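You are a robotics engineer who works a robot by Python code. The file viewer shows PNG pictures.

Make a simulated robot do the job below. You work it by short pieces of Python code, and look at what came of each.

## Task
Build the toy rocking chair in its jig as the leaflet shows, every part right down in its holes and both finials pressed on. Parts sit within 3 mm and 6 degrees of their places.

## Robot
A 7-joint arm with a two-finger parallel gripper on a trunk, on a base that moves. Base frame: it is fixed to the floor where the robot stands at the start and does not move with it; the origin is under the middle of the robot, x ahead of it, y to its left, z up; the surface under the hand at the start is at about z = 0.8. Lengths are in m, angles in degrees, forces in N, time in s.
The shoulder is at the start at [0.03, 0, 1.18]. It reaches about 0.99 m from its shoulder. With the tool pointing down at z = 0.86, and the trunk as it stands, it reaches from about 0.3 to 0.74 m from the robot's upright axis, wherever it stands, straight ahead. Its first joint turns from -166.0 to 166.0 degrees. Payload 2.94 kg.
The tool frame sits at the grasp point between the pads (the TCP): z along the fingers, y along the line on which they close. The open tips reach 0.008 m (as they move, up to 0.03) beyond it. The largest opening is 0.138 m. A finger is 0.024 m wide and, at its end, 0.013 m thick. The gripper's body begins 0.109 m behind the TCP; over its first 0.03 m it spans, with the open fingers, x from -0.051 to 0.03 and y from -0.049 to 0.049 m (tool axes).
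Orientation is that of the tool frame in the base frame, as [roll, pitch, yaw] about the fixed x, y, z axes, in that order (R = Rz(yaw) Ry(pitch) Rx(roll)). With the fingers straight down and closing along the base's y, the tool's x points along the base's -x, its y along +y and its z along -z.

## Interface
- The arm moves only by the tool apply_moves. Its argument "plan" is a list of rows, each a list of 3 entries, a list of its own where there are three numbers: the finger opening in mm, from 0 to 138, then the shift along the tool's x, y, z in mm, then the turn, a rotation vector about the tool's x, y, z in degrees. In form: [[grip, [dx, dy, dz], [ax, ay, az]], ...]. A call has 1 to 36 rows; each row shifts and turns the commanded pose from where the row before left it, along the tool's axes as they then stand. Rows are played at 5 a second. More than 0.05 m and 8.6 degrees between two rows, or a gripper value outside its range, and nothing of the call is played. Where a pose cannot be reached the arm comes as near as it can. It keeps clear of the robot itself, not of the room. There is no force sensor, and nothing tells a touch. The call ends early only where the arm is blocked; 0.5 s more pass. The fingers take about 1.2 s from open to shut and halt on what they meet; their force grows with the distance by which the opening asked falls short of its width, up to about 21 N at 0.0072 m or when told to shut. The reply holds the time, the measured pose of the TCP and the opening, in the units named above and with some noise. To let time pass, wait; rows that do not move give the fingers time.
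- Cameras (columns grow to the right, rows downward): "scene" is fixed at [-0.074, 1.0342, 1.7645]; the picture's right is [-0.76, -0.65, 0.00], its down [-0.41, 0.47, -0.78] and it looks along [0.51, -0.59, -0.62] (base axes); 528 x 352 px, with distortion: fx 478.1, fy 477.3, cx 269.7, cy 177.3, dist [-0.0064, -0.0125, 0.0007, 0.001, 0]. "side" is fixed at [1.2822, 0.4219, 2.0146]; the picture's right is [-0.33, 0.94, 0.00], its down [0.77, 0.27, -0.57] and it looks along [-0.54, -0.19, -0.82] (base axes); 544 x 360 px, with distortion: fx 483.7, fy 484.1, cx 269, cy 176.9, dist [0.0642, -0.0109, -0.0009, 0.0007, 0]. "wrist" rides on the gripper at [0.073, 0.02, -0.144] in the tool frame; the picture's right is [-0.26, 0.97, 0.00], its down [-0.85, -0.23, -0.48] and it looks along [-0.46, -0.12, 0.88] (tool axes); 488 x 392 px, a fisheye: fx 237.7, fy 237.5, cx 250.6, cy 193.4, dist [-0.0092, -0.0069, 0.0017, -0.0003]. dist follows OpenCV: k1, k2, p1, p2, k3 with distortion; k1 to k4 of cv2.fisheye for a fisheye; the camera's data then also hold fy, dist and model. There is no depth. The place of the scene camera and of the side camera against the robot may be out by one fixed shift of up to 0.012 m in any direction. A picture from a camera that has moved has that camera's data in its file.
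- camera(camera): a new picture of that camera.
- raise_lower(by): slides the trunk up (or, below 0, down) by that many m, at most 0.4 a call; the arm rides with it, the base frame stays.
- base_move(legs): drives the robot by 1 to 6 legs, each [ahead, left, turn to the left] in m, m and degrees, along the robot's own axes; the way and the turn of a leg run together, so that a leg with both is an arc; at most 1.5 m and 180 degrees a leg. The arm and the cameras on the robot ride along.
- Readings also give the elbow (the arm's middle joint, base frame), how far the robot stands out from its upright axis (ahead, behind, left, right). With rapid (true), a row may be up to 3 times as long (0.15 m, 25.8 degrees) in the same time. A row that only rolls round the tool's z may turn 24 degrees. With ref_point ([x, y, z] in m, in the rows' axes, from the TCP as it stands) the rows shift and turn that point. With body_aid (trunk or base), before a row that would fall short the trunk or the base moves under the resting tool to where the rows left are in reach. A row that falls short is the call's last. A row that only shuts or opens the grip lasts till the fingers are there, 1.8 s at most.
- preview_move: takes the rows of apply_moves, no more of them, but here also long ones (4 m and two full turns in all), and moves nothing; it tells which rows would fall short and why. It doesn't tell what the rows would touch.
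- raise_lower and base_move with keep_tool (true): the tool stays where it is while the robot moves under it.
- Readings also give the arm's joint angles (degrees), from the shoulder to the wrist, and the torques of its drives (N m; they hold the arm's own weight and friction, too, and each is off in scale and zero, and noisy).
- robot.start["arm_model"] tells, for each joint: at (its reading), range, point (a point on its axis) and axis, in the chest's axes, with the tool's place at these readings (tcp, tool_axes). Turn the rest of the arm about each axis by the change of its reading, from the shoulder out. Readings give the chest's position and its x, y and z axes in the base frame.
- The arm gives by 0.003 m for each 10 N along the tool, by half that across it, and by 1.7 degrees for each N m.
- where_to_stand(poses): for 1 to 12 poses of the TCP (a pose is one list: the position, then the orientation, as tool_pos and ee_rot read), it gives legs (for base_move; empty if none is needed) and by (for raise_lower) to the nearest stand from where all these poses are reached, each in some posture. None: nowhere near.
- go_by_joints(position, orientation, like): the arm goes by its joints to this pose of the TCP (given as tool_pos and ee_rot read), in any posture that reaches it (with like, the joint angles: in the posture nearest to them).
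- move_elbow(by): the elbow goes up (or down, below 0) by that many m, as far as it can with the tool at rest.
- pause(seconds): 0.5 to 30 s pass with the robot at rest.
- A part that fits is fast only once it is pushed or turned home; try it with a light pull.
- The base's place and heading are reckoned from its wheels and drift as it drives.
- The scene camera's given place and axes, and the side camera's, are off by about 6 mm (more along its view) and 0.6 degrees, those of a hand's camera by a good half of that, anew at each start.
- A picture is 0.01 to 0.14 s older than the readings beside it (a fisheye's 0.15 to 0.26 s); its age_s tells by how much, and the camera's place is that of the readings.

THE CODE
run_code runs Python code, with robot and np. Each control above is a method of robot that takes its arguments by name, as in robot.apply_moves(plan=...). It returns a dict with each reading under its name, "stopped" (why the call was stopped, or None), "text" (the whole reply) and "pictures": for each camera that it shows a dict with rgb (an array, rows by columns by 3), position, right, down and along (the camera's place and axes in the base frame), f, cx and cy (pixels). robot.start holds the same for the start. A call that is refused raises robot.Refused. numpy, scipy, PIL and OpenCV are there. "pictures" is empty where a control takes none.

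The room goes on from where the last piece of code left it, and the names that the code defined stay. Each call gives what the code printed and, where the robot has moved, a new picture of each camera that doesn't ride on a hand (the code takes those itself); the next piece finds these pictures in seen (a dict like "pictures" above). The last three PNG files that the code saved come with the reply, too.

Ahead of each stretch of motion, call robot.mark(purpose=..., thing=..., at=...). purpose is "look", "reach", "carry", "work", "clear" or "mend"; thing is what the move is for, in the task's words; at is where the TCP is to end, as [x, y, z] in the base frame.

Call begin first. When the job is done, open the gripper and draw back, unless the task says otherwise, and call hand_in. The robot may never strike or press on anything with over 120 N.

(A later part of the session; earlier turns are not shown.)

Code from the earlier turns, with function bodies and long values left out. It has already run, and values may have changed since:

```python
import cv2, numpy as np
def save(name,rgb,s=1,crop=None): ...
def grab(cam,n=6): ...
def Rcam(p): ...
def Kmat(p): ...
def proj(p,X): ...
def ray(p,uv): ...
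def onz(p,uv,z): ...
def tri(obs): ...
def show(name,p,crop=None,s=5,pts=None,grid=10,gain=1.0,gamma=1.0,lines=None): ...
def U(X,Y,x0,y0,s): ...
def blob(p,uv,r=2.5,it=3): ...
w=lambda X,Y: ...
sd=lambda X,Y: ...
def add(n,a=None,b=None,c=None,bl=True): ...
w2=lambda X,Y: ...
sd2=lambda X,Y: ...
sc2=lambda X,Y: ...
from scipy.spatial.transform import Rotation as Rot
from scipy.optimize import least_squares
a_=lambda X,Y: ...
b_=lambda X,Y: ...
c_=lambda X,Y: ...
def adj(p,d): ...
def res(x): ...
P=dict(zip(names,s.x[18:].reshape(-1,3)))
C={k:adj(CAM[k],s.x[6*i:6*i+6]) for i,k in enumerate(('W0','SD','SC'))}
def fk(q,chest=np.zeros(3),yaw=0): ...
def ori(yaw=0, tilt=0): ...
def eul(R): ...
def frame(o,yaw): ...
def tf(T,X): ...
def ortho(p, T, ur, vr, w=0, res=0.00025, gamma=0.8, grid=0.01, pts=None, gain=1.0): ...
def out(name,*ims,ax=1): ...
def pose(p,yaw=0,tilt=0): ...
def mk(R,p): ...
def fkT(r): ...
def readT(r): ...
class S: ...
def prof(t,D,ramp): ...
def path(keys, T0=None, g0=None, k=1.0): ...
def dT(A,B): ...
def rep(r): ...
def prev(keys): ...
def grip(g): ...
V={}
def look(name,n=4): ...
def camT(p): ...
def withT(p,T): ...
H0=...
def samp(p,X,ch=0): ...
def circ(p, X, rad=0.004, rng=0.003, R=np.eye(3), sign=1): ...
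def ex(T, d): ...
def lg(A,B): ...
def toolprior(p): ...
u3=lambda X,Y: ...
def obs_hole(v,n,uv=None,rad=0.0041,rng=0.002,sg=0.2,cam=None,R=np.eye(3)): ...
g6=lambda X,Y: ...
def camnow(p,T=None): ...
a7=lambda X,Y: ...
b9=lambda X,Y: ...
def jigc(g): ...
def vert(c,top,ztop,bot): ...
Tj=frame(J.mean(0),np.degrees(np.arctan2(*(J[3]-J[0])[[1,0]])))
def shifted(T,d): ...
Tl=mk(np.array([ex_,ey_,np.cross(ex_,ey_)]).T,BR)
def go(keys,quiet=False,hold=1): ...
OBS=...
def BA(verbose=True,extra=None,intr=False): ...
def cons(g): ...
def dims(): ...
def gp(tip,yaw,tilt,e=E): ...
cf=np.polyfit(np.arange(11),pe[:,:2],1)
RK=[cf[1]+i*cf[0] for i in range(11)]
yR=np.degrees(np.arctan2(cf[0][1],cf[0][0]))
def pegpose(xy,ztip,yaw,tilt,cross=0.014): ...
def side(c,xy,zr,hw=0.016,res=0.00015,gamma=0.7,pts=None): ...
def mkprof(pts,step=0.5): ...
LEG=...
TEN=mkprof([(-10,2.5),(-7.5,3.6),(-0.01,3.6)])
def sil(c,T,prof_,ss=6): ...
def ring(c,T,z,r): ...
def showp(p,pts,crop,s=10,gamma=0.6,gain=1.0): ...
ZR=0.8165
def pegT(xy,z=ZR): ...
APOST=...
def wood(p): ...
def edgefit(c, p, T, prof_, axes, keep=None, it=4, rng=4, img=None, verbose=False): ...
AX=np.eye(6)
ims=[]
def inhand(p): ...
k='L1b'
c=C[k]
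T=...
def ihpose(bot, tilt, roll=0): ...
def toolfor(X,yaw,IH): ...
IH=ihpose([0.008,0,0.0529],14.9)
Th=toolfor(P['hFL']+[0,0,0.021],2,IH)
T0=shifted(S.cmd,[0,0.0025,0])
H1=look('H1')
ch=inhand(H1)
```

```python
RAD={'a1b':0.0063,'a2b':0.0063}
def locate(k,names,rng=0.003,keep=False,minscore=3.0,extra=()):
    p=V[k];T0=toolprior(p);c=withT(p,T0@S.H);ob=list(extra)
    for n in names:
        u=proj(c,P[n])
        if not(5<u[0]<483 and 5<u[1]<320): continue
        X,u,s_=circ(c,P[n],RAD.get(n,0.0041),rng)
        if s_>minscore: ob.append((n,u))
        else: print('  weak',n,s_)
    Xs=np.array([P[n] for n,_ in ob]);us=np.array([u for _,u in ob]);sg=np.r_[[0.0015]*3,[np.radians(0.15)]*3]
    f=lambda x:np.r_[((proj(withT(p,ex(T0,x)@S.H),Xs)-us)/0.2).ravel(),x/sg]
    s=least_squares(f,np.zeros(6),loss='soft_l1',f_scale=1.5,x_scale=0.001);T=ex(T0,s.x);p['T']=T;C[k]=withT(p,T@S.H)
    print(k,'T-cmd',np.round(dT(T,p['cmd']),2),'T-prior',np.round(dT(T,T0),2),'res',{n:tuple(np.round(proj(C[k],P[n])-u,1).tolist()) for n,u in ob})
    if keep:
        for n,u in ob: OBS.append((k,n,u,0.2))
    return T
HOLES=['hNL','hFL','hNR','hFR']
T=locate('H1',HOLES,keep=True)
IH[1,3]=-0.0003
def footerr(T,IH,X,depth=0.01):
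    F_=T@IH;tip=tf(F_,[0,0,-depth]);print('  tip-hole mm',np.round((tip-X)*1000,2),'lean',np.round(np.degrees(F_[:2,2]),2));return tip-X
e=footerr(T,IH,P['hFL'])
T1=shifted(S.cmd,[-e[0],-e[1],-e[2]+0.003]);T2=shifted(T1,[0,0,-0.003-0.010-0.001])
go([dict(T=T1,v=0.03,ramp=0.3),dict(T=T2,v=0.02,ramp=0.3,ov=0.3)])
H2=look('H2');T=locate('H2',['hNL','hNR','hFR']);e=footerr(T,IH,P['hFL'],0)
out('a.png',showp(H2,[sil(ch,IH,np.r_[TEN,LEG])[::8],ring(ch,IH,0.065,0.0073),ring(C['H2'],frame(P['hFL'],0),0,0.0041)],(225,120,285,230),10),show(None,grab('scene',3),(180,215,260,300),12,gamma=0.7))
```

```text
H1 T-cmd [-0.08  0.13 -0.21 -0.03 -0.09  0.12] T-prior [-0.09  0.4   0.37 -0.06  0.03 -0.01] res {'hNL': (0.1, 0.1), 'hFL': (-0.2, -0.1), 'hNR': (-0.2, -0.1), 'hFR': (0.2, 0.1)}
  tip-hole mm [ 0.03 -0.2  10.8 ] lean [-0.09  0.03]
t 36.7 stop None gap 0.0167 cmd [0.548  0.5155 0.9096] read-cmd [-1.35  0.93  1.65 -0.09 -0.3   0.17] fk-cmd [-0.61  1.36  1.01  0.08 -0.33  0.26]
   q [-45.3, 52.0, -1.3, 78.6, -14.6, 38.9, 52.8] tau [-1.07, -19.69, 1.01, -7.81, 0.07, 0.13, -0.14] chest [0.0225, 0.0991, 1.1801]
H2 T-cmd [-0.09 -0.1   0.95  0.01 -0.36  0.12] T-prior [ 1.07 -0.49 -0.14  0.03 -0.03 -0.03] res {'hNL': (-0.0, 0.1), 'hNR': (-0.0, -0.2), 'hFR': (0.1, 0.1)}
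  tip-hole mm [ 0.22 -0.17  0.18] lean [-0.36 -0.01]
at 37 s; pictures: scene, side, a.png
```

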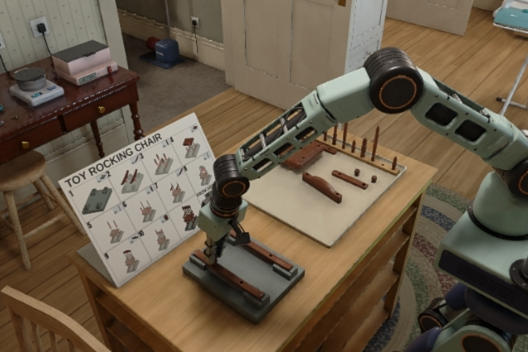

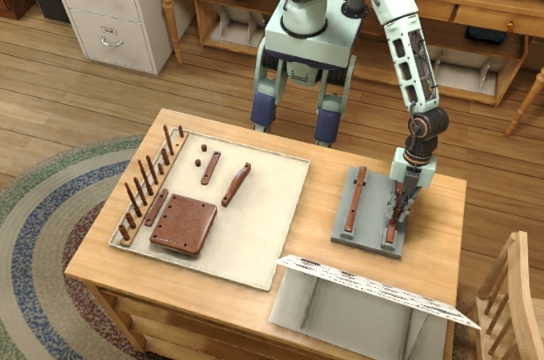

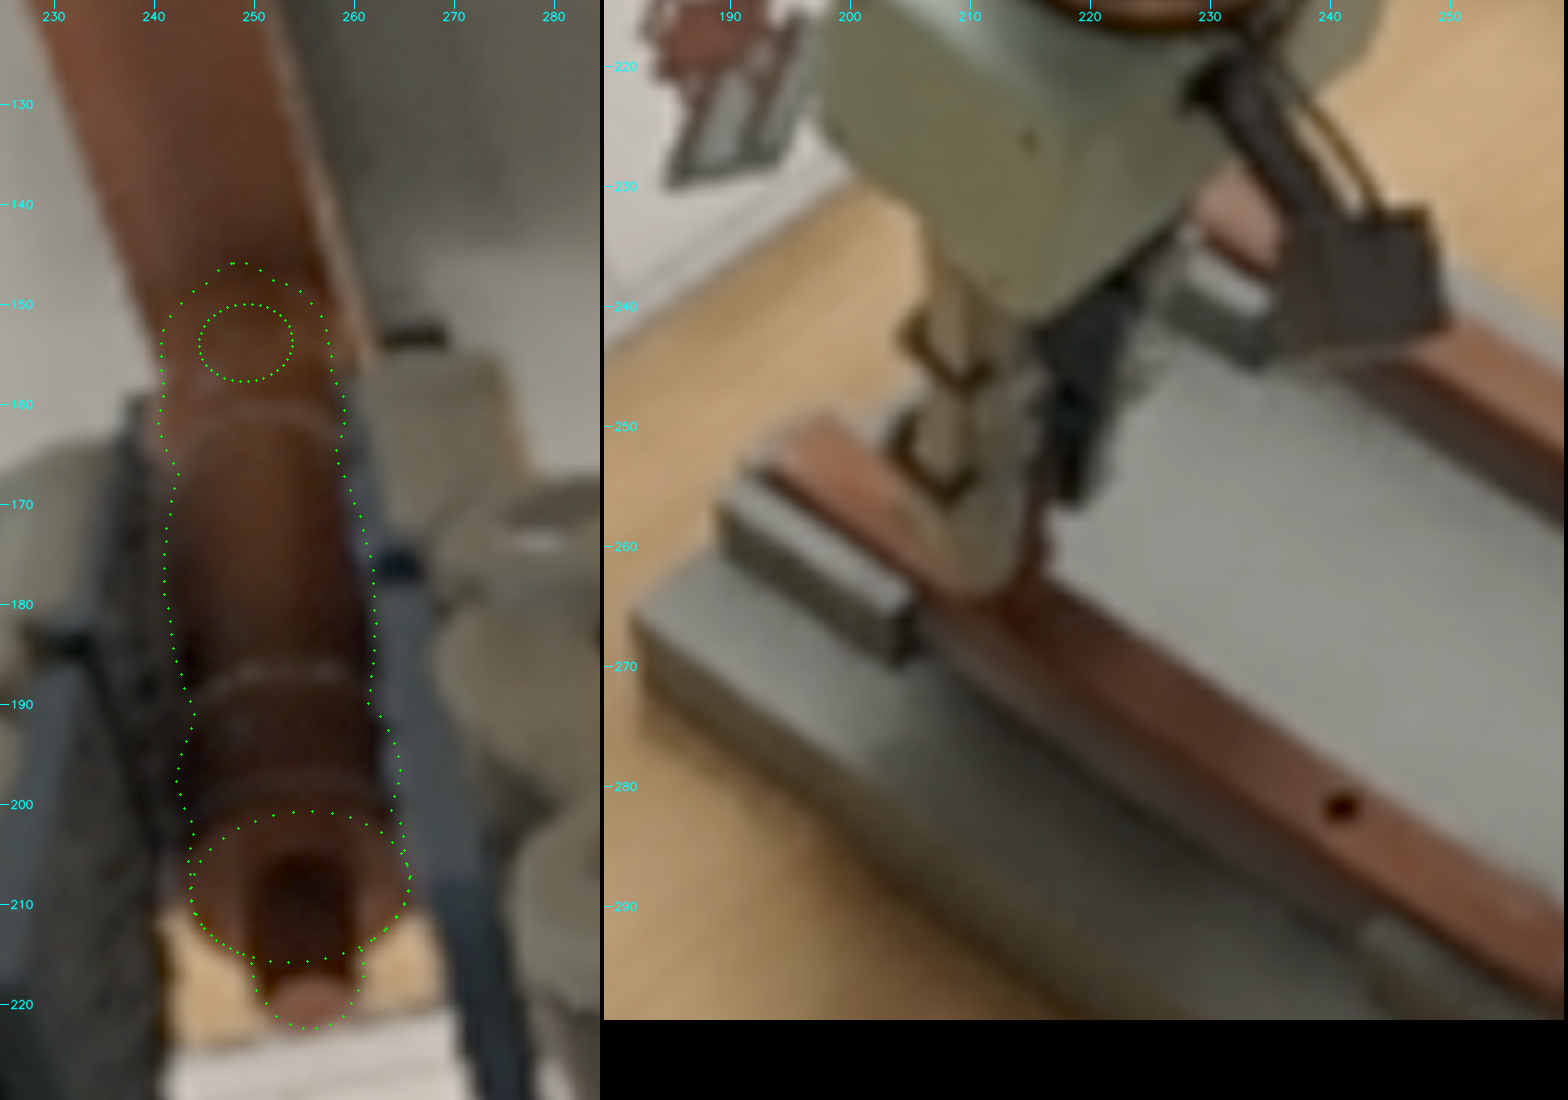

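```python
robot.mark(purpose='work',thing='leg',at=list(S.cmd[:3,3]-[0,0,0.002]))
go([dict(T=shifted(S.cmd,[0,0,-0.002]),v=0.02,ramp=0.2)])
H3=look('H3');T=locate('H3',['hNL','hNR','hFR']);e=footerr(T,IH,P['hFL'],0)
robot.mark(purpose='clear',thing='leg',at=list(S.cmd[:3,3]+[0,0,0.07]))
grip(32)
H4=look('H4');T=locate('H4',['hNL','hNR','hFR'])
Tl_=frame(P['hFL'],0)
out('a.png',showp(H3,[sil(ch,IH,np.r_[TEN,LEG])[::8],ring(ch,IH,0.065,0.0073)],(225,120,285,230),10),showp(H4,[sil(C['H4'],Tl_,LEG)[::8],ring(C['H4'],Tl_,0.065,0.0073),ring(C['H4'],Tl_,0.075,0.0025)],(225,120,285,230),10))
```

```text
t 37.4 stop None gap 0.0167 cmd [0.548  0.5155 0.9076] read-cmd [-0.25  0.03  1.15  0.01 -0.2   0.2 ] fk-cmd [-0.63  0.22  1.14  0.04 -0.12  0.14]
   q [-45.1, 52.3, -1.2, 78.4, -14.5, 39.0, 52.7] tau [-0.57, -18.07, 0.71, -6.99, -0.03, -0.04, -0.15] chest [0.022, 0.0988, 1.1802]
H3 T-cmd [-0.72  0.11  1.58  0.02 -0.2   0.15] T-prior [-0.05  0.36  0.23  0.   -0.02  0.02] res {'hNL': (-0.0, 0.0), 'hNR': (-0.0, -0.1), 'hFR': (0.0, 0.1)}
  tip-hole mm [-0.55  0.05 -1.2 ] lean [-0.2  -0.02]
t 38.2 stop None gap 0.0316 cmd [0.548  0.5155 0.9076] read-cmd [-1.35  0.63 -0.25  0.    0.    0.2 ] fk-cmd [-1.45  1.14 -0.91  0.06 -0.07  0.18]
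   q [-45.2, 52.4, -1.2, 78.5, -14.5, 38.8, 52.8] tau [-0.12, -21.34, 0.03, -8.03, -0.37, -0.42, -0.12] chest [0.0224, 0.0991, 1.1801]
H4 T-cmd [-1.14  0.06 -0.93  0.07 -0.12  0.21] T-prior [-0.15 -0.26 -0.77  0.04 -0.04  0.05] res {'hNL': (-0.1, 0.1), 'hNR': (-0.0, -0.3), 'hFR': (0.2, 0.1)}
at 38 s; pictures: scene, side, a.png
```

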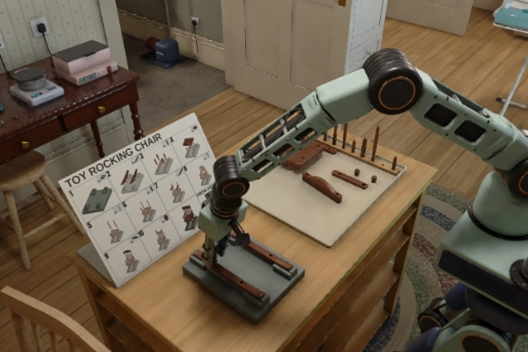

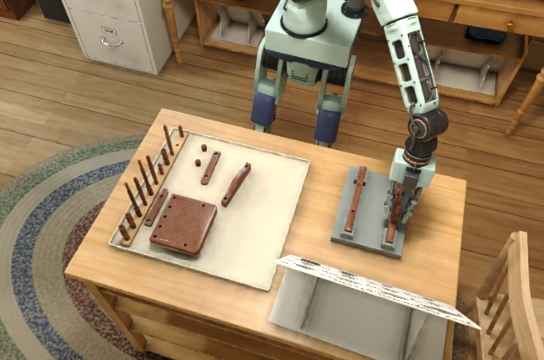

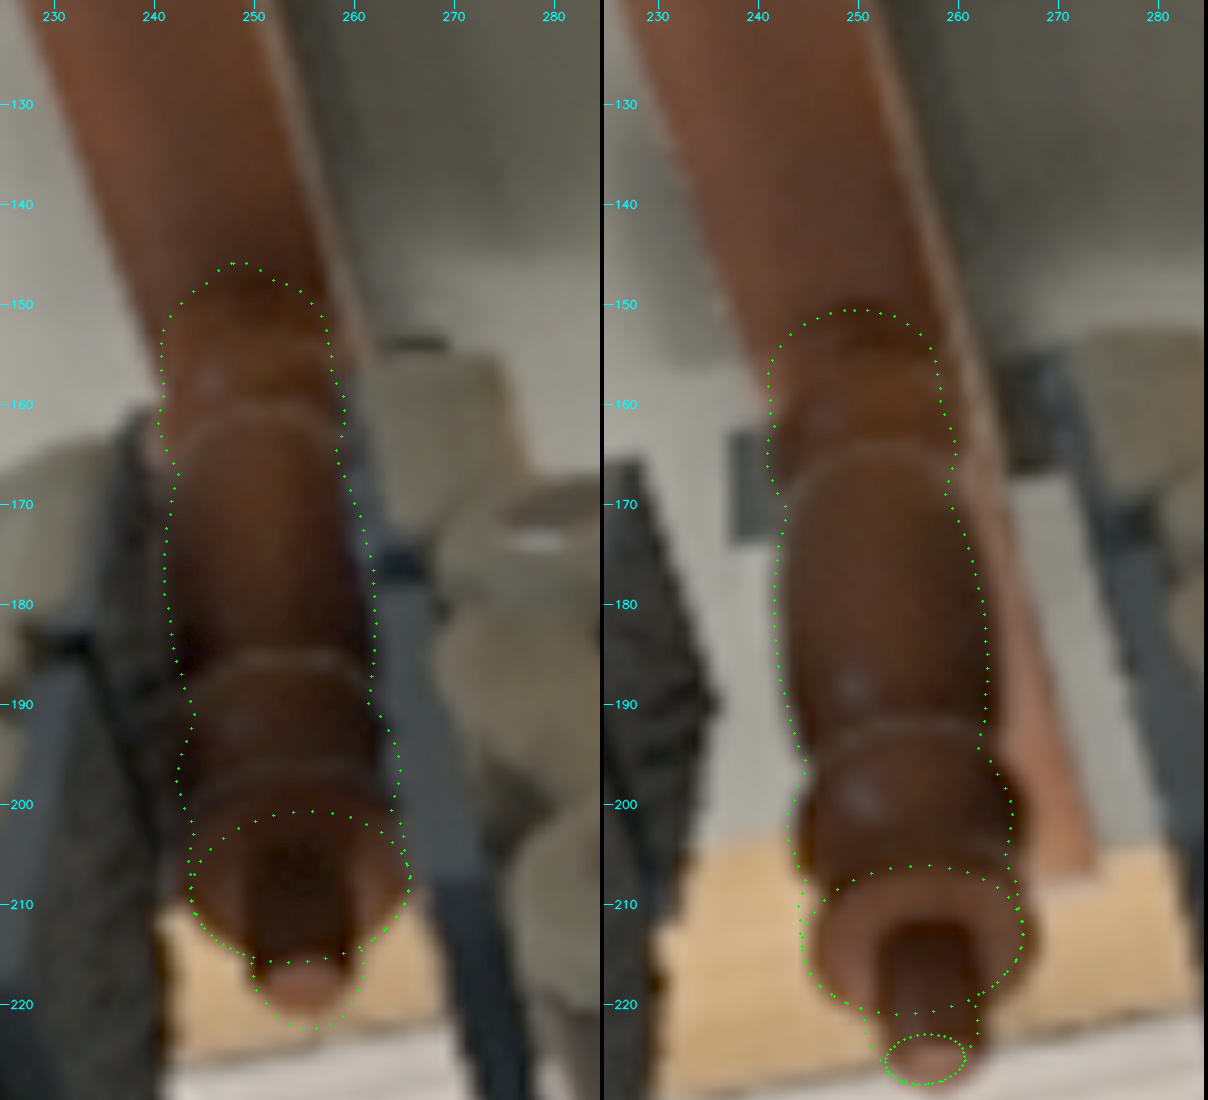

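```python
RK=[cf[1]+i*cf[0]+[0.0008,-0.0003] for i in range(11)]
ch=inhand(H1)
def onx(c,uv,x): v=ray(c,uv);return c['position']+v*(x-c['position'][0])/v[0]
show('a.png',H1,(150,140,370,330),6,gamma=0.55)
for nm,u,x in [('Ltip',(705,490),0.012),('Rtip',(781,470),0.012),('Rtip out',(826,467),0.012),('Lprox lo',(622,713),0.012),('Lprox hi',(518,940),0.012),('Rprox lo',(866,660),0.012),('Rprox hi',(1000,880),0.012),('Lknuck',(604,684),0.016),('Rknuck',(880,612),0.016),('Lk2',(640,568),0.015),('Rk2',(845,515),0.015),('Rprox out',(1072,882),0.010),('Rknuck out',(926,620),0.016)]:
    print(nm,np.round(onx(ch,u3(*u),x)*1000,1))
for nm,u in [('plate',(450,950)),('plate',(995,882))]: print(nm,onz(ch,u3(*u),-0.109)*1000)
for nm,u in [('body',(275,962)),('body',(1230,840))]: print(nm,onx(ch,u3(*u),0.03)*1000)
```

```text
Ltip [ 12.  -10.5  28.4]
Rtip [12.   9.8 29.3]
Rtip out [12.  21.2 23.7]
Lprox lo [ 12.  -18.1 -59.7]
Lprox hi [  12.   -25.3 -100.7]
Rprox lo [ 12.   19.8 -59. ]
Rprox hi [  12.    28.5 -101.8]
Lknuck [ 16.  -20.1 -56.8]
Rknuck [ 16.   23.4 -53.4]
Lk2 [ 15.  -20.5 -15.9]
Rk2 [ 15.   22.3 -14. ]
Rprox out [  10.    36.  -103.1]
Rknuck out [ 16.   29.5 -58.3]
plate [  22.1952  -25.8318 -109.    ]
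plate [  22.4539   26.5046 -109.    ]
body [  30.      -41.1046 -116.9909]
body [  30.       43.3429 -116.9277]
at 38 s; pictures: a.png
```

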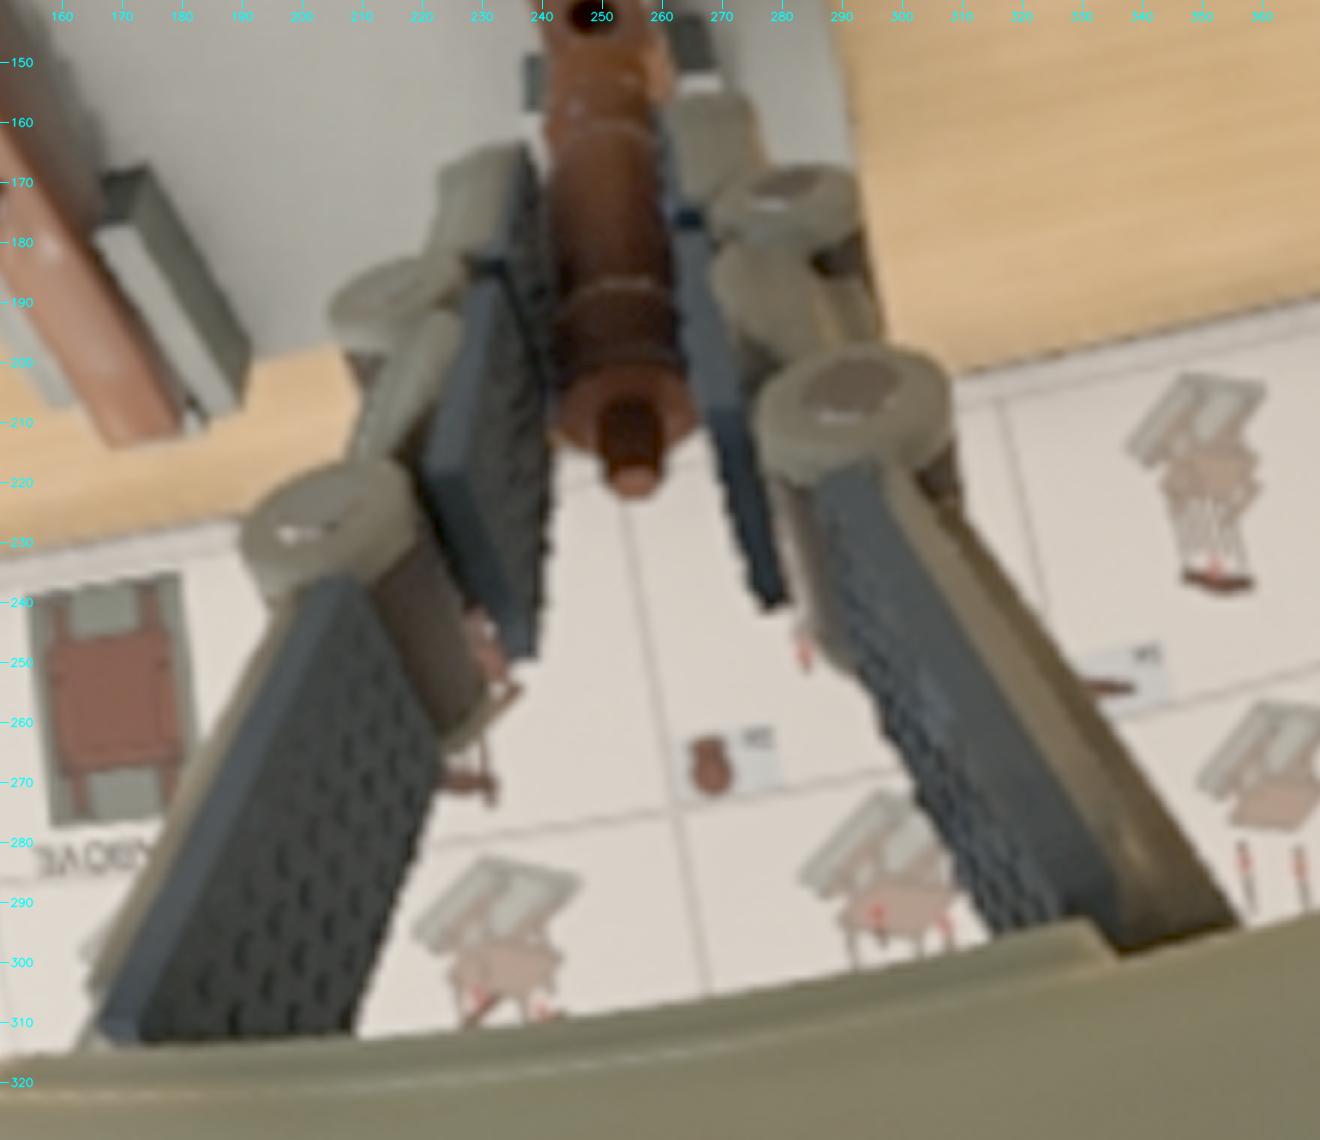

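```python
POST=mkprof([(0,7),(3,7),(7,5.8),(18,7.1),(28,6.2),(33,5.5),(35,7.2),(40,7.2),(40.01,5),(125,5),(125.01,3.6),(161,3.6),(163.5,2.5)])
SPIN=mkprof([(0,5),(6,5),(13,3.9),(35,5.2),(100,5.2),(109,4),(115,5),(125,5),(125.01,3.6),(132.5,3.6),(135,2.5)])
KIND={0:APOST,1:LEG,2:SPIN,3:LEG,4:APOST,5:SPIN,6:POST,7:SPIN,8:POST,9:LEG,10:LEG}
def cloud(prof_,X):
    pr=prof_[::6];pr=np.r_[pr,prof_[-1:]];a=np.linspace(0,2*np.pi,10,endpoint=False)
    return np.stack([pr[:,1:2]*np.cos(a),pr[:,1:2]*np.sin(a),pr[:,0:1]+0*a],-1).reshape(-1,3)+X
def boxcloud(T,lo,hi,st=0.004):
    g=np.stack(np.meshgrid(*[np.linspace(a,b,max(2,int((b-a)/st)+1)) for a,b in zip(lo,hi)]),-1).reshape(-1,3)
    m=((np.abs(g-lo)<1e-9)|(np.abs(g-hi)<1e-9)).any(1);return tf(T,g[m])
def segT(a,b): return frame((np.array(a)+b)/2,np.degrees(np.arctan2(b[1]-a[1],b[0]-a[0])))
OB={'p%d'%i:cloud(KIND[i],np.r_[RK[i],ZR]) for i in range(11) if i!=1}
OB['legFL']=cloud(LEG,P['hFL'])
Ts=frame(P['s3'],np.degrees(np.arctan2(*(P['s7']-P['s6'])[[1,0]])))
OB['seat']=boxcloud(Ts,[-0.076,-0.012,-0.022],[0.076,0.128,0])
OB['rail']=np.r_[boxcloud(segT(P['rail1'],P['rail2']),[-0.077,-0.008,-0.026],[0.077,0.008,0]),boxcloud(segT(P['rail1'],P['rail2']),[-0.045,-0.008,0],[0.045,0.008,0.018])]
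OB['rockL']=boxcloud(segT(P['hNL'],P['hFL']),[-0.11,-0.009,-0.026],[0.11,0.009,0.002]);OB['rockR']=boxcloud(segT(P['hNR'],P['hFR']),[-0.11,-0.009,-0.026],[0.11,0.009,0.002])
OB['jig']=boxcloud(Tj,[-0.125,-0.095,-0.005],[0.125,0.095,0],0.008)
OB['arm1']=boxcloud(segT(P['a1b'],P['a1s']),[-0.056,-0.01,-0.008],[0.066,0.01,0])
OB['fin1']=cloud(mkprof([(0,7),(20,7)]),np.r_[P['fin1'][:2],0.806]);OB['fin2']=cloud(mkprof([(0,7),(20,7)]),np.r_[P['fin2'][:2],0.806])
OB['leaflet']=boxcloud(Tl,[-0.42,0,-0.002],[0,0.3,0],0.01)
OB['table']=boxcloud(frame([0.64,0.21,0.806],2),[-0.31,-0.5,0],[0.31,0.5,0.0001],0.012)
def etip(g): return np.interp(g,[0,17,47,80,110,138],[26.5,28.5,29,25.5,18.5,7])/1000
def gboxes(g):
    e=etip(g)-0.0285;h=g/2000;Bx=[((-0.024,-0.028,-0.118),(0.024,0.028,-0.109)),((-0.031,-0.05,-0.19),(0.031,0.05,-0.116)),((-0.052,-0.02,-0.18),(-0.03,0.02,-0.118)),((0.03,0.0,-0.18),(0.1,0.04,-0.137)),((-0.042,-0.042,-0.32),(0.042,0.042,-0.19))]
    for s in (1,-1):
        def b(x,y0,y1,z0,z1): return ((-x,min(s*y0,s*y1),z0),(x,max(s*y0,s*y1),z1))
        Bx+=[b(0.012,h,h+0.013,-0.047+e,0.0285+e),b(0.016,h+0.005,h+0.021,-0.022+e,-0.005+e),b(0.012,h+0.005,h+0.02,-0.047+e,-0.02+e),b(0.017,h+0.005,h+0.022,-0.064+e,-0.046+e)]
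        for k in range(4):
            y=h+0.009+(0.028-h-0.009)*(k+0.5)/4;z0=-0.062+e+(-0.115+0.062-e)*k/4;Bx.append(b(0.013,y-0.002,y+0.015,z0+(-0.053-e)/4,z0))
    return np.array(Bx)
def clear(keys,skip=(),held=None,T0=None,g0=None,lim=0.02,hskip=()):
    rows,Ts_=path(keys,T0,g0);T=S.cmd if T0 is None else T0;g=S.grip if g0 is None else g0;best={}
    for i,(row,Tn) in enumerate(zip(rows,Ts_)):
        n=max(1,int(np.linalg.norm(row[1])/6)+int(np.linalg.norm(row[2])/3))
        for s in np.arange(1,n+1)/n:
            Ti=ex(T,lg(Tn,T)*s);gi=max(g+(row[0]-g)*s,0) if held is None else held[0];Bx=gboxes(gi);nb=len(Bx)
            if held is not None: Bx=np.r_[Bx,np.array(held[1:])]
            Tin=np.linalg.inv(Ti)
            for k,c in OB.items():
                if k in skip: continue
                q=tf(Tin,c);q=q[(np.abs(q[:,0])<0.17)&(np.abs(q[:,1])<0.17)&(q[:,2]>-0.35)&(q[:,2]<0.2)]
                if not len(q): continue
                Bk=Bx[:nb] if k in hskip else Bx
                d=np.linalg.norm(np.maximum(np.maximum(Bk[None,:,0]-q[:,None],q[:,None]-Bk[None,:,1]),0),axis=2);m=d.min()
                if m<best.get(k,(lim,))[0]: best[k]=(m,i,int(d.min(0).argmin()))
        T=Tn;g=row[0]
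    print(len(rows),'rows; clear mm (row, box):',{k:(round(float(v[0])*1000,1),v[1],v[2]) for k,v in best.items()},robot.preview_move(plan=rows[:36])['text'] if T0 is None else '')
    return best
Tg=pegpose(RK[3],0.843,yR-8,12)
keys=[dict(T=shifted(S.cmd,[0,0,0.07]),v=0.15),dict(T=shifted(Tg,[0,0,0.075]),ov=0.4),dict(T=Tg,v=0.11,ov=0.35)]
b=clear(keys)
```

```text
26 rows; clear mm (row, box): {'legFL': (8.1, 0, 13), 'p2': (10.9, 19, 14), 'p3': (8.2, 24, 13), 'p4': (19.7, 25, 5)} every row is in reach
at 38 s; pictures: scene, side
```

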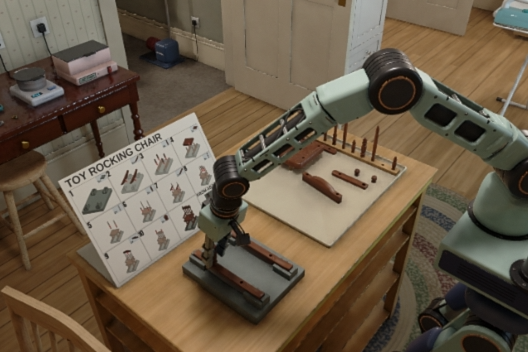

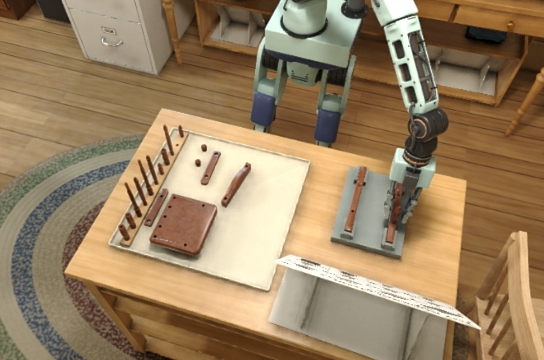

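```python
robot.mark(purpose='reach',thing='leg',at=list(Tg[:3,3]))
go(keys)
def pegview(k,i,keep=None,prof_=None,crop=None,s=10,rng=5,axes=None):
    p=look(k);c=C[k]=camnow(p);pr=KIND[i] if prof_ is None else prof_
    T,pt=edgefit(c,p,pegT(RK[i]),pr,AX[:2] if axes is None else axes,keep=keep,rng=rng,verbose=True)
    I=np.linalg.inv(toolprior(p))@T;print('peg-RK',np.round((T[:2,3]-RK[i])*1000,1),'foot in tool',np.round(I[:3,3]*1000,1))
    u=sil(c,T,pr)
    if crop is None: crop=(int(u[:,0].min()-20),int(u[:,1].min()-10),int(u[:,0].max()+20),int(u[:,1].max()+10))
    return I,showp(p,[u[::8]],crop,s)
I,im=pegview('L2a',3);out('a.png',im)
```

```text
t 43.8 stop None gap 0.0316 cmd [ 0.5537 -0.1681  0.8709] read-cmd [-2.13 -0.1  -0.28  0.03  0.3  -0.12] fk-cmd [-1.13 -0.04 -0.59  0.04  0.3   0.03]
   q [37.4, 47.1, 9.7, 98.0, -4.9, 24.8, -21.4] tau [-0.56, -18.76, 1.24, -6.9, -0.08, -0.47, -0.1] chest [0.0223, 0.0973, 1.1801]
  n 231 / 235 rms 0.32 grow px 0.13
peg-RK [-0.4  0.3] foot in tool [ 6.9  0.2 53.9]
at 44 s; pictures: scene, side, a.png
```

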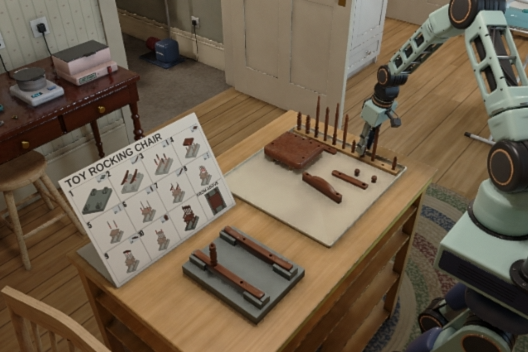

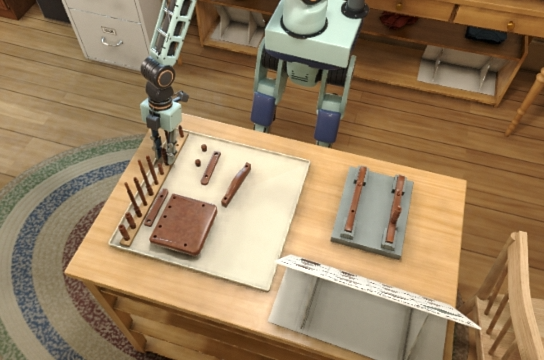

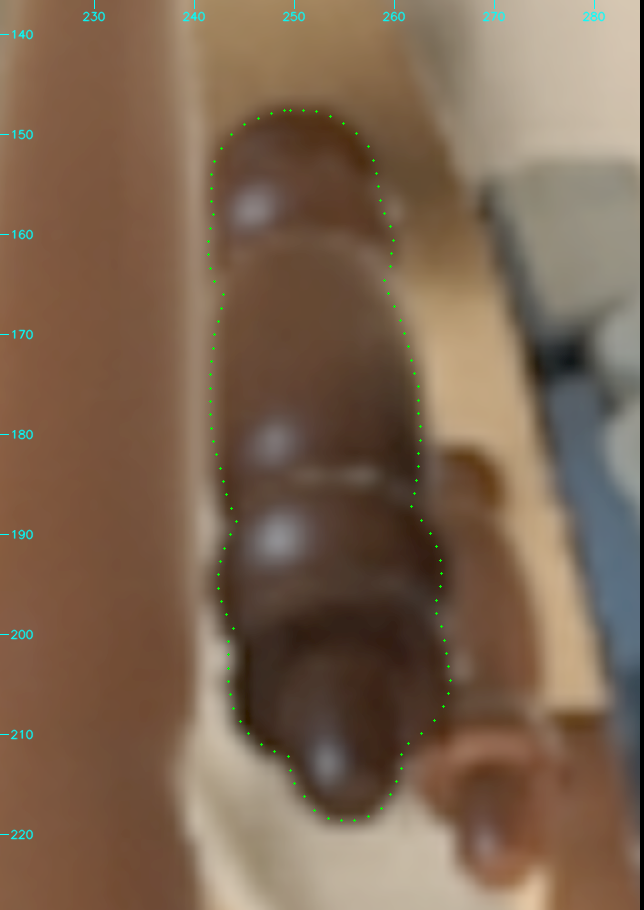

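```python
grip(0)
nopad=lambda X,u:(X[:,2]<0.014)|(X[:,2]>0.0645)
I,im1=pegview('L2b',3,keep=nopad,rng=3)
def mkIH(I):
    tilt=np.degrees(np.arctan2(-I[0,2],-I[2,2]));return ihpose([I[0,3],-0.0003,I[2,3]],tilt)
IH=mkIH(I);print(IH);OB.pop('p3')
def heldbox(IH,prof_,g=16):
    a=tf(IH,[0,0,-0.01]);b=tf(IH,[0,0,prof_[-1,0]]);r=prof_[:,1].max();n=max(3,int(np.linalg.norm(b-a)/0.015));L=[]
    for k in range(n):
        u=a+(b-a)*k/n;v=a+(b-a)*(k+1)/n;L.append((np.minimum(u,v)-[r,r,0],np.maximum(u,v)+[r,r,0]))
    return [g]+L
Th=toolfor(P['hFR']+[0,0,0.021],2,IH)
keys=[dict(T=shifted(S.cmd,[0,0,0.085]),v=0.15),dict(T=shifted(Th,[0,0,0.025]),ov=0.45),dict(T=Th,v=0.06,ov=0.4)]
b=clear(keys,held=heldbox(IH,LEG),hskip=('table',));out('a.png',im1)
```

```text
t 44.6 stop None gap 0.0168 cmd [ 0.5537 -0.1681  0.8709] read-cmd [-1.93 -0.1  -0.38  0.03  0.3  -0.12] fk-cmd [-1.13 -0.07 -0.56  0.04  0.3   0.03]
   q [37.4, 47.1, 9.7, 98.0, -4.9, 24.8, -21.4] tau [-0.32, -18.44, 1.59, -6.66, -0.05, -0.38, -0.12] chest [0.0223, 0.0973, 1.1801]
  n 109 / 116 rms 0.36 grow px 0.18
peg-RK [ 0.4 -0.1] foot in tool [ 6.3 -0.  54. ]
[[-0.9792  0.     -0.203   0.0063]
 [ 0.      1.      0.     -0.0003]
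 [ 0.203   0.     -0.9792  0.054 ]
 [ 0.      0.      0.      1.    ]]
22 rows; clear mm (row, box): {'p2': (4.1, 0, 16), 'p4': (17.8, 1, 5), 'rockR': (7.5, 21, 21)} every row is in reach
at 45 s; pictures: scene, side, a.png
```

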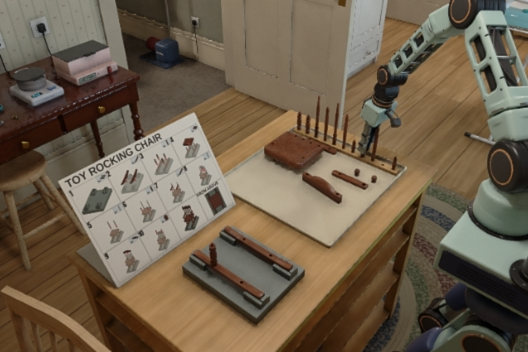

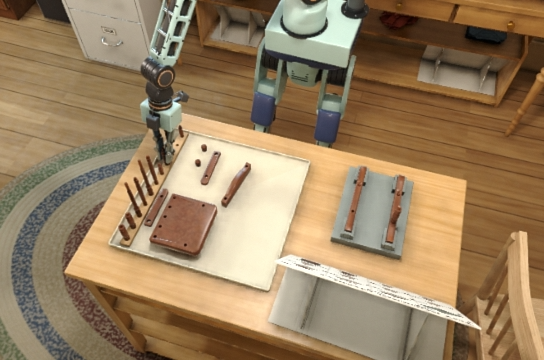

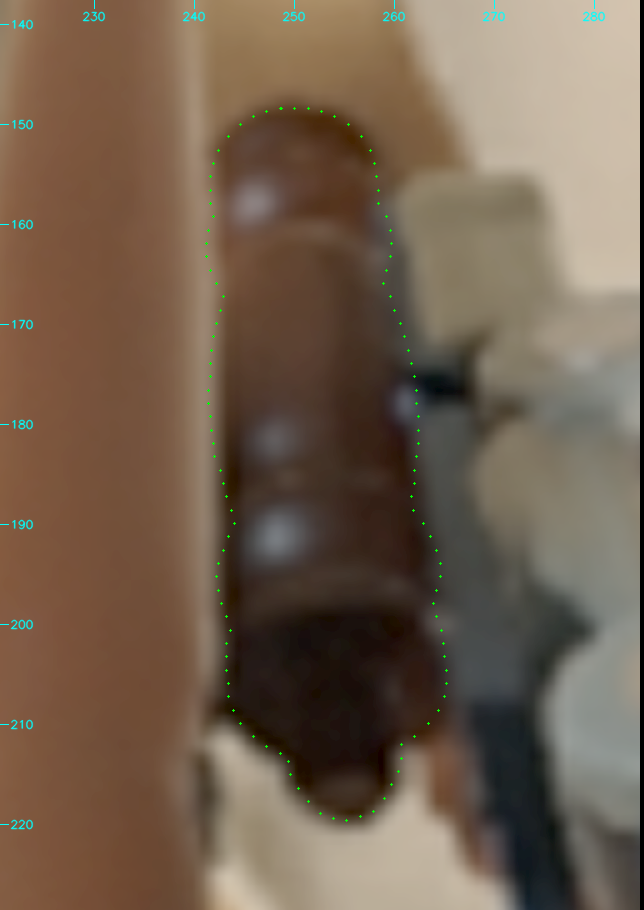

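```python
robot.mark(purpose='carry',thing='leg',at=list(Th[:3,3]-[0,0,0.021]))
go(keys)
def hover(k,names,hole,prof_,crop=(225,115,285,230),s=9,keep=True):
    p=look(k);T=locate(k,names,keep=keep);ch=inhand(p);e=footerr(T,IH,P[hole])
    im=showp(p,[sil(ch,IH,np.r_[TEN,prof_])[::8],ring(C[k],frame(P[hole],0),0,0.0041)],crop,s)
    return e,im
e,im=hover('H5',['hNL','hNR','hFR'],'hFR',LEG)
Tl_=frame(P['hFL'],0);u=proj(C['H5'],P['hFL']+[0,0,0.04]).astype(int)
out('a.png',im,showp(V['H5'],[sil(C['H5'],Tl_,LEG)[::8]],(u[0]-40,u[1]-45,u[0]+40,u[1]+45),10))
```

```text
t 49.4 stop None gap 0.0168 cmd [0.5539 0.4049 0.9323] read-cmd [-0.93 -0.44 -1.5   0.1  -0.08  0.12] fk-cmd [-2.76  0.36 -1.69  0.11 -0.04  0.25]
   q [-32.8, 42.5, 2.4, 92.9, -13.5, 35.3, 42.5] tau [-0.68, -18.61, 0.32, -7.62, -0.29, -0.37, -0.09] chest [0.0216, 0.0982, 1.1796]
H5 T-cmd [-1.49 -0.02  0.72  0.08 -0.17  0.2 ] T-prior [-0.24  0.43  1.81 -0.05 -0.08  0.04] res {'hNL': (-0.1, -0.1), 'hNR': (0.1, -0.2), 'hFR': (0.0, 0.3)}
  tip-hole mm [-1.3   0.08 11.73] lean [-0.17 -0.08]
at 49 s; pictures: scene, side, a.png
```

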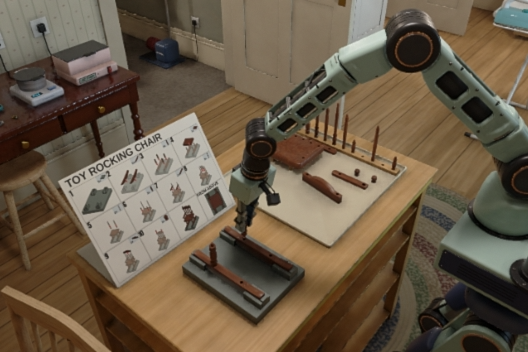

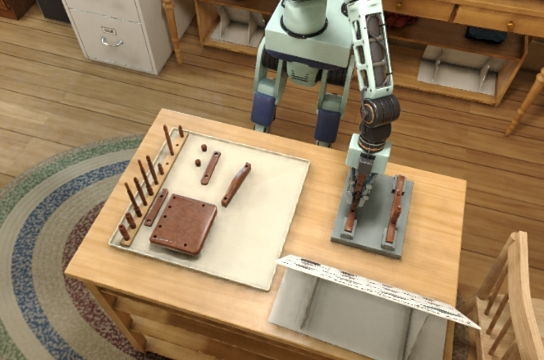

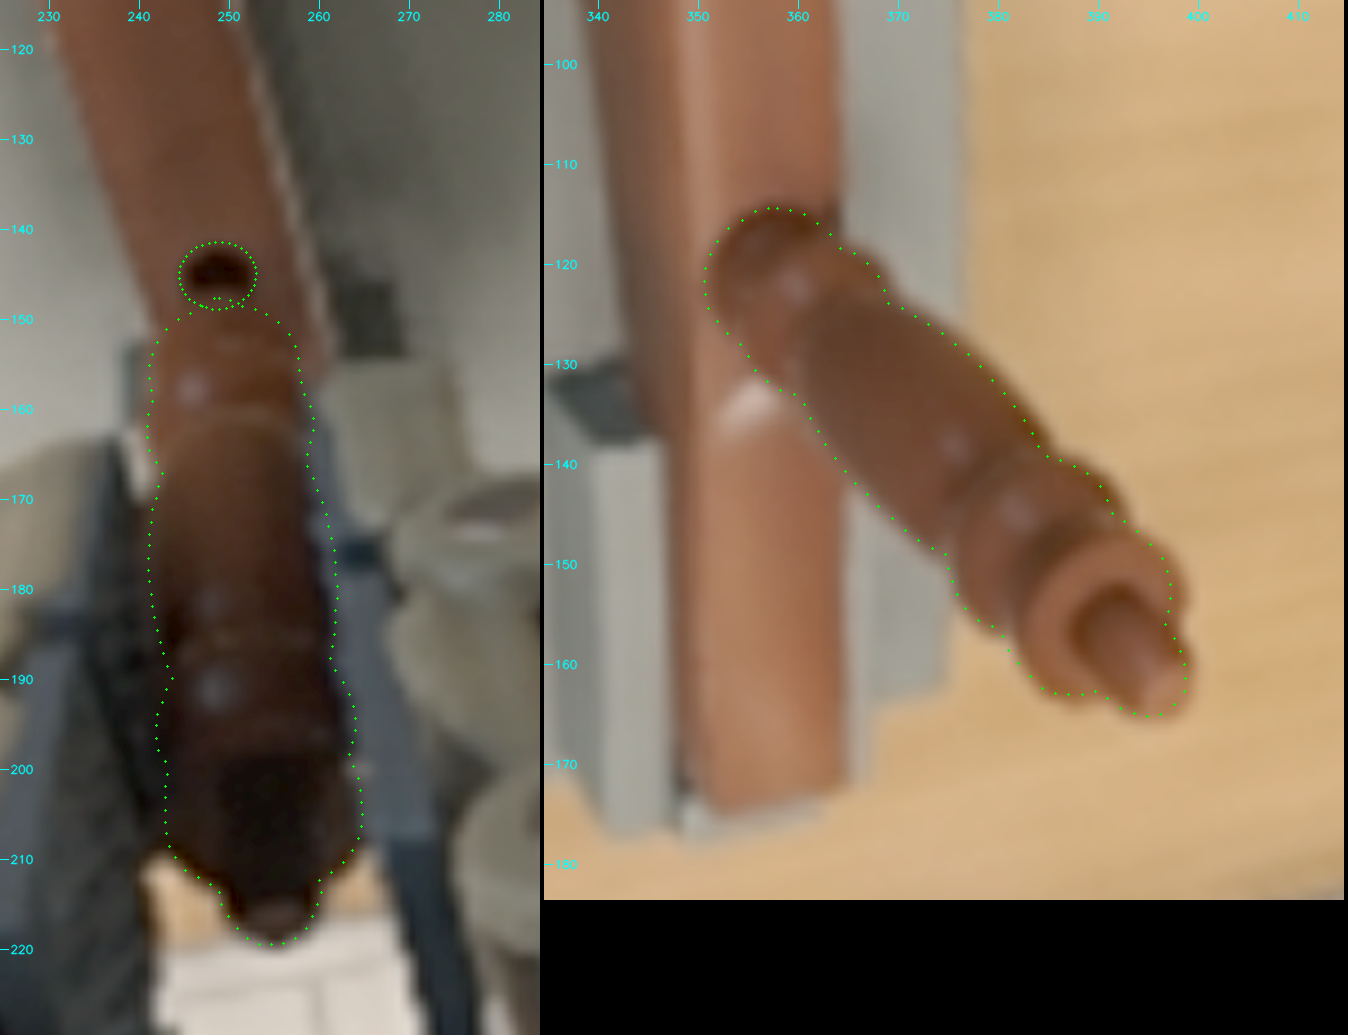

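```python
OBS[:]=[o for o in OBS if not(o[0]=='H5' and o[1]=='hFR')]
def insert(e,press=0.0018,depth=0.010):
    T1=shifted(S.cmd,[-e[0],-e[1],-e[2]+0.003]);T2=shifted(T1,[0,0,-0.003-depth-press])
    go([dict(T=T1,v=0.03,ramp=0.3),dict(T=T2,v=0.02,ramp=0.3,ov=0.3)])
insert(e)
H6=look('H6');T=locate('H6',['hNL','hNR']);e=footerr(T,IH,P['hFR'],0);ch=inhand(H6)
out('a.png',showp(H6,[sil(ch,IH,LEG)[::8]],(225,120,285,230),9),show(None,grab('scene',3),(205,190,285,275),11,gamma=0.7))
```

```text
t 51.1 stop None gap 0.0168 cmd [0.5552 0.4049 0.9088] read-cmd [-2.03 -1.36  1.43  0.1  -0.08  0.12] fk-cmd [-1.8  -0.97 -0.11  0.11 -0.03  0.13]
   q [-32.9, 45.0, 1.9, 92.6, -13.7, 33.1, 42.8] tau [-0.37, -17.53, 0.38, -7.13, -0.14, -0.22, -0.12] chest [0.0213, 0.0981, 1.1797]
H6 T-cmd [-0.68 -0.75  1.57  0.08 -0.1   0.1 ] T-prior [ 0.53  0.23  0.13  0.   -0.   -0.02] res {'hNL': (0.0, 0.0), 'hNR': (-0.0, -0.0)}
  tip-hole mm [ 0.71 -0.74 -0.96] lean [-0.1  -0.08]
at 51 s; pictures: scene, side, a.png
```

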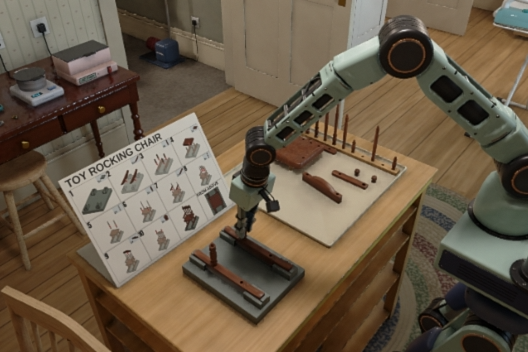

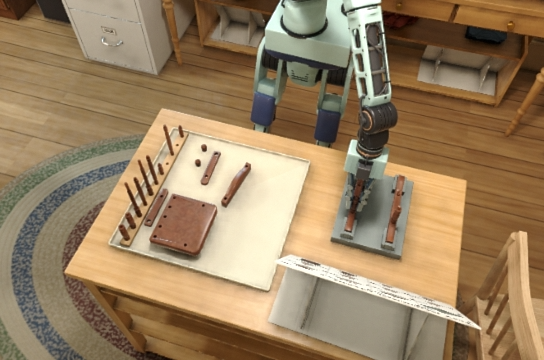

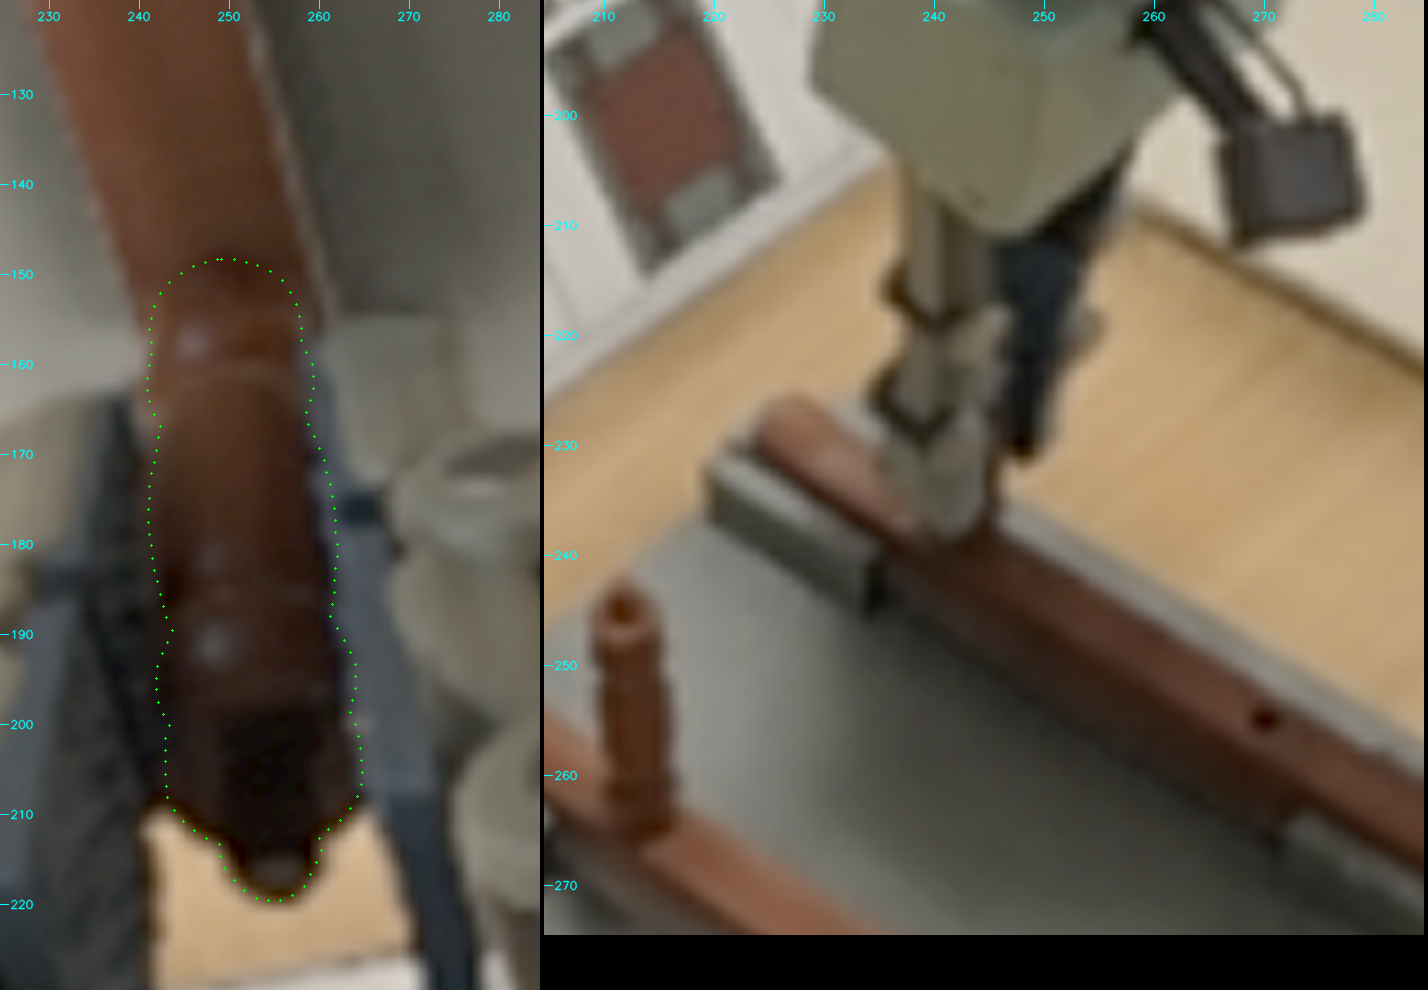

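```python
robot.mark(purpose='clear',thing='leg',at=list(S.cmd[:3,3]+[0,0,0.07]))
grip(32)
OB['legFR']=cloud(LEG,P['hFR'])
H7=look('H7');T=locate('H7',['hNL','hNR']);Tl_=frame(P['hFR'],0)
out('a.png',showp(H7,[sil(C['H7'],Tl_,LEG)[::8]],(225,120,285,230),8))
def wd(T,zs=1.18): return np.linalg.norm(T[:3,3]-0.272*T[:3,2]-[0.0523,0.098,zs])
def cl1(T,g,skip=()):
    Bx=gboxes(g);Tin=np.linalg.inv(T);best=(1,None)
    for k,c in OB.items():
        if k in skip: continue
        q=tf(Tin,c);q=q[(np.abs(q[:,0])<0.13)&(np.abs(q[:,1])<0.1)&(q[:,2]>-0.35)&(q[:,2]<0.06)]
        if len(q):
            d=np.linalg.norm(np.maximum(np.maximum(Bx[None,:,0]-q[:,None],q[:,None]-Bx[None,:,1]),0),axis=2)
            if d.min()<best[0]: best=(round(float(d.min()*1000),1)/1000,k,int(d.min(0).argmin()))
    return best
for i,skip in ((9,('p9',)),(10,('p9','p10'))):
    for yaw in (12,2,-8,-18,-35,-45,-55,-65):
        for zt in (0.848,0.856):
            for tilt in np.arange(5,50,0.5):
                T=pegpose(RK[i],zt,yaw,tilt,0.006)
                if wd(T)<0.702: break
            print(i,yaw,zt,tilt,cl1(T,30,skip),cl1(T,16,skip))
```

```text
t 51.7 stop None gap 0.0326 cmd [0.5552 0.4049 0.9088] read-cmd [-1.23 -0.96 -1.27  0.1  -0.08  0.12] fk-cmd [-1.68  0.13 -0.24  0.14 -0.13  0.22]
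   q [-33.0, 45.0, 1.9, 92.6, -13.8, 33.0, 42.9] tau [-0.22, -19.34, 0.36, -7.39, -0.24, -0.43, -0.15] chest [0.0215, 0.0982, 1.1796]
H7 T-cmd [-0.92 -0.73  0.21  0.1  -0.1   0.16] T-prior [ 0.03 -0.03  0.18  0.    0.   -0.  ] res {'hNL': (0.0, 0.0), 'hNR': (-0.0, 0.0)}
9 12 0.848 18.0 (0.0, 'p8', 0) (0.0, 'p8', 0)
9 12 0.856 18.0 (0.0047, 'p8', 5) (0.0, 'p8', 5)
9 2 0.848 16.5 (0.0, 'p8', 0) (0.0, 'p8', 0)
9 2 0.856 16.5 (0.0066, 'p8', 0) (0.0057, 'p8', 13)
9 -8 0.848 15.5 (0.0, 'p8', 0) (0.0, 'p8', 0)
9 -8 0.856 15.5 (0.0065, 'p8', 13) (0.0014, 'p8', 16)
9 -18 0.848 15.0 (0.0, 'p8', 0) (0.0, 'p8', 0)
9 -18 0.856 15.0 (0.0018, 'p8', 13) (0.0, 'p8', 16)
9 -35 0.848 16.0 (0.0, 'p8', 13) (0.0, 'p8', 13)
9 -35 0.856 15.5 (0.0, 'p8', 13) (0.0, 'p8', 13)
9 -45 0.848 17.0 (0.0, 'p8', 13) (0.0, 'p8', 14)
9 -45 0.856 17.0 (0.0, 'p8', 13) (0.0, 'p8', 14)
9 -55 0.848 19.5 (0.0, 'p8', 13) (0.0, 'p8', 14)
9 -55 0.856 19.0 (0.0, 'p8', 13) (0.0, 'p8', 14)
9 -65 0.848 23.5 (0.0, 'p8', 14) (0.0001, 'p8', 16)
9 -65 0.856 23.5 (0.0, 'p8', 14) (0.0001, 'p8', 16)
10 12 0.848 27.5 (0.0, 'p6', 3) (0.0, 'p6', 3)
10 12 0.856 27.5 (0.0, 'p6', 3) (0.0, 'p6', 3)
10 2 0.848 24.5 (0.0, 'p6', 3) (0.0, 'p6', 3)
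10 2 0.856 24.5 (0.0, 'p6', 3) (0.0, 'p6', 3)
10 -8 0.848 23.0 (0.0, 'p8', 0) (0.0, 'p8', 0)
10 -8 0.856 23.0 (0.0, 'p8', 0) (0.0, 'p8', 0)
10 -18 0.848 22.5 (0.0, 'p8', 0) (0.0, 'p8', 0)
10 -18 0.856 22.5 (0.0, 'p8', 0) (0.0, 'p8', 0)
10 -35 0.848 24.0 (0.0, 'p8', 1) (0.0, 'p8', 1)
10 -35 0.856 23.5 (0.0, 'p8', 20) (0.0008, 'p8', 20)
10 -45 0.848 26.0 (0.0038, 'p8', 1) (0.0038, 'p8', 1)
10 -45 0.856 26.0 (0.0094, 'p8', 1) (0.0094, 'p8', 1)
10 -55 0.848 30.5 (0.014, 'p8', 1) (0.014, 'p8', 1)
10 -55 0.856 30.5 (0.018600000000000002, 'p8', 1) (0.018600000000000002, 'p8', 1)
10 -65 0.848 41.0 (0.027899999999999998, 'p8', 14) (0.0341, 'table', 5)
10 -65 0.856 40.0 (0.0281, 'p8', 16) (0.0347, 'p8', 17)
at 52 s; pictures: scene, side, a.png
```

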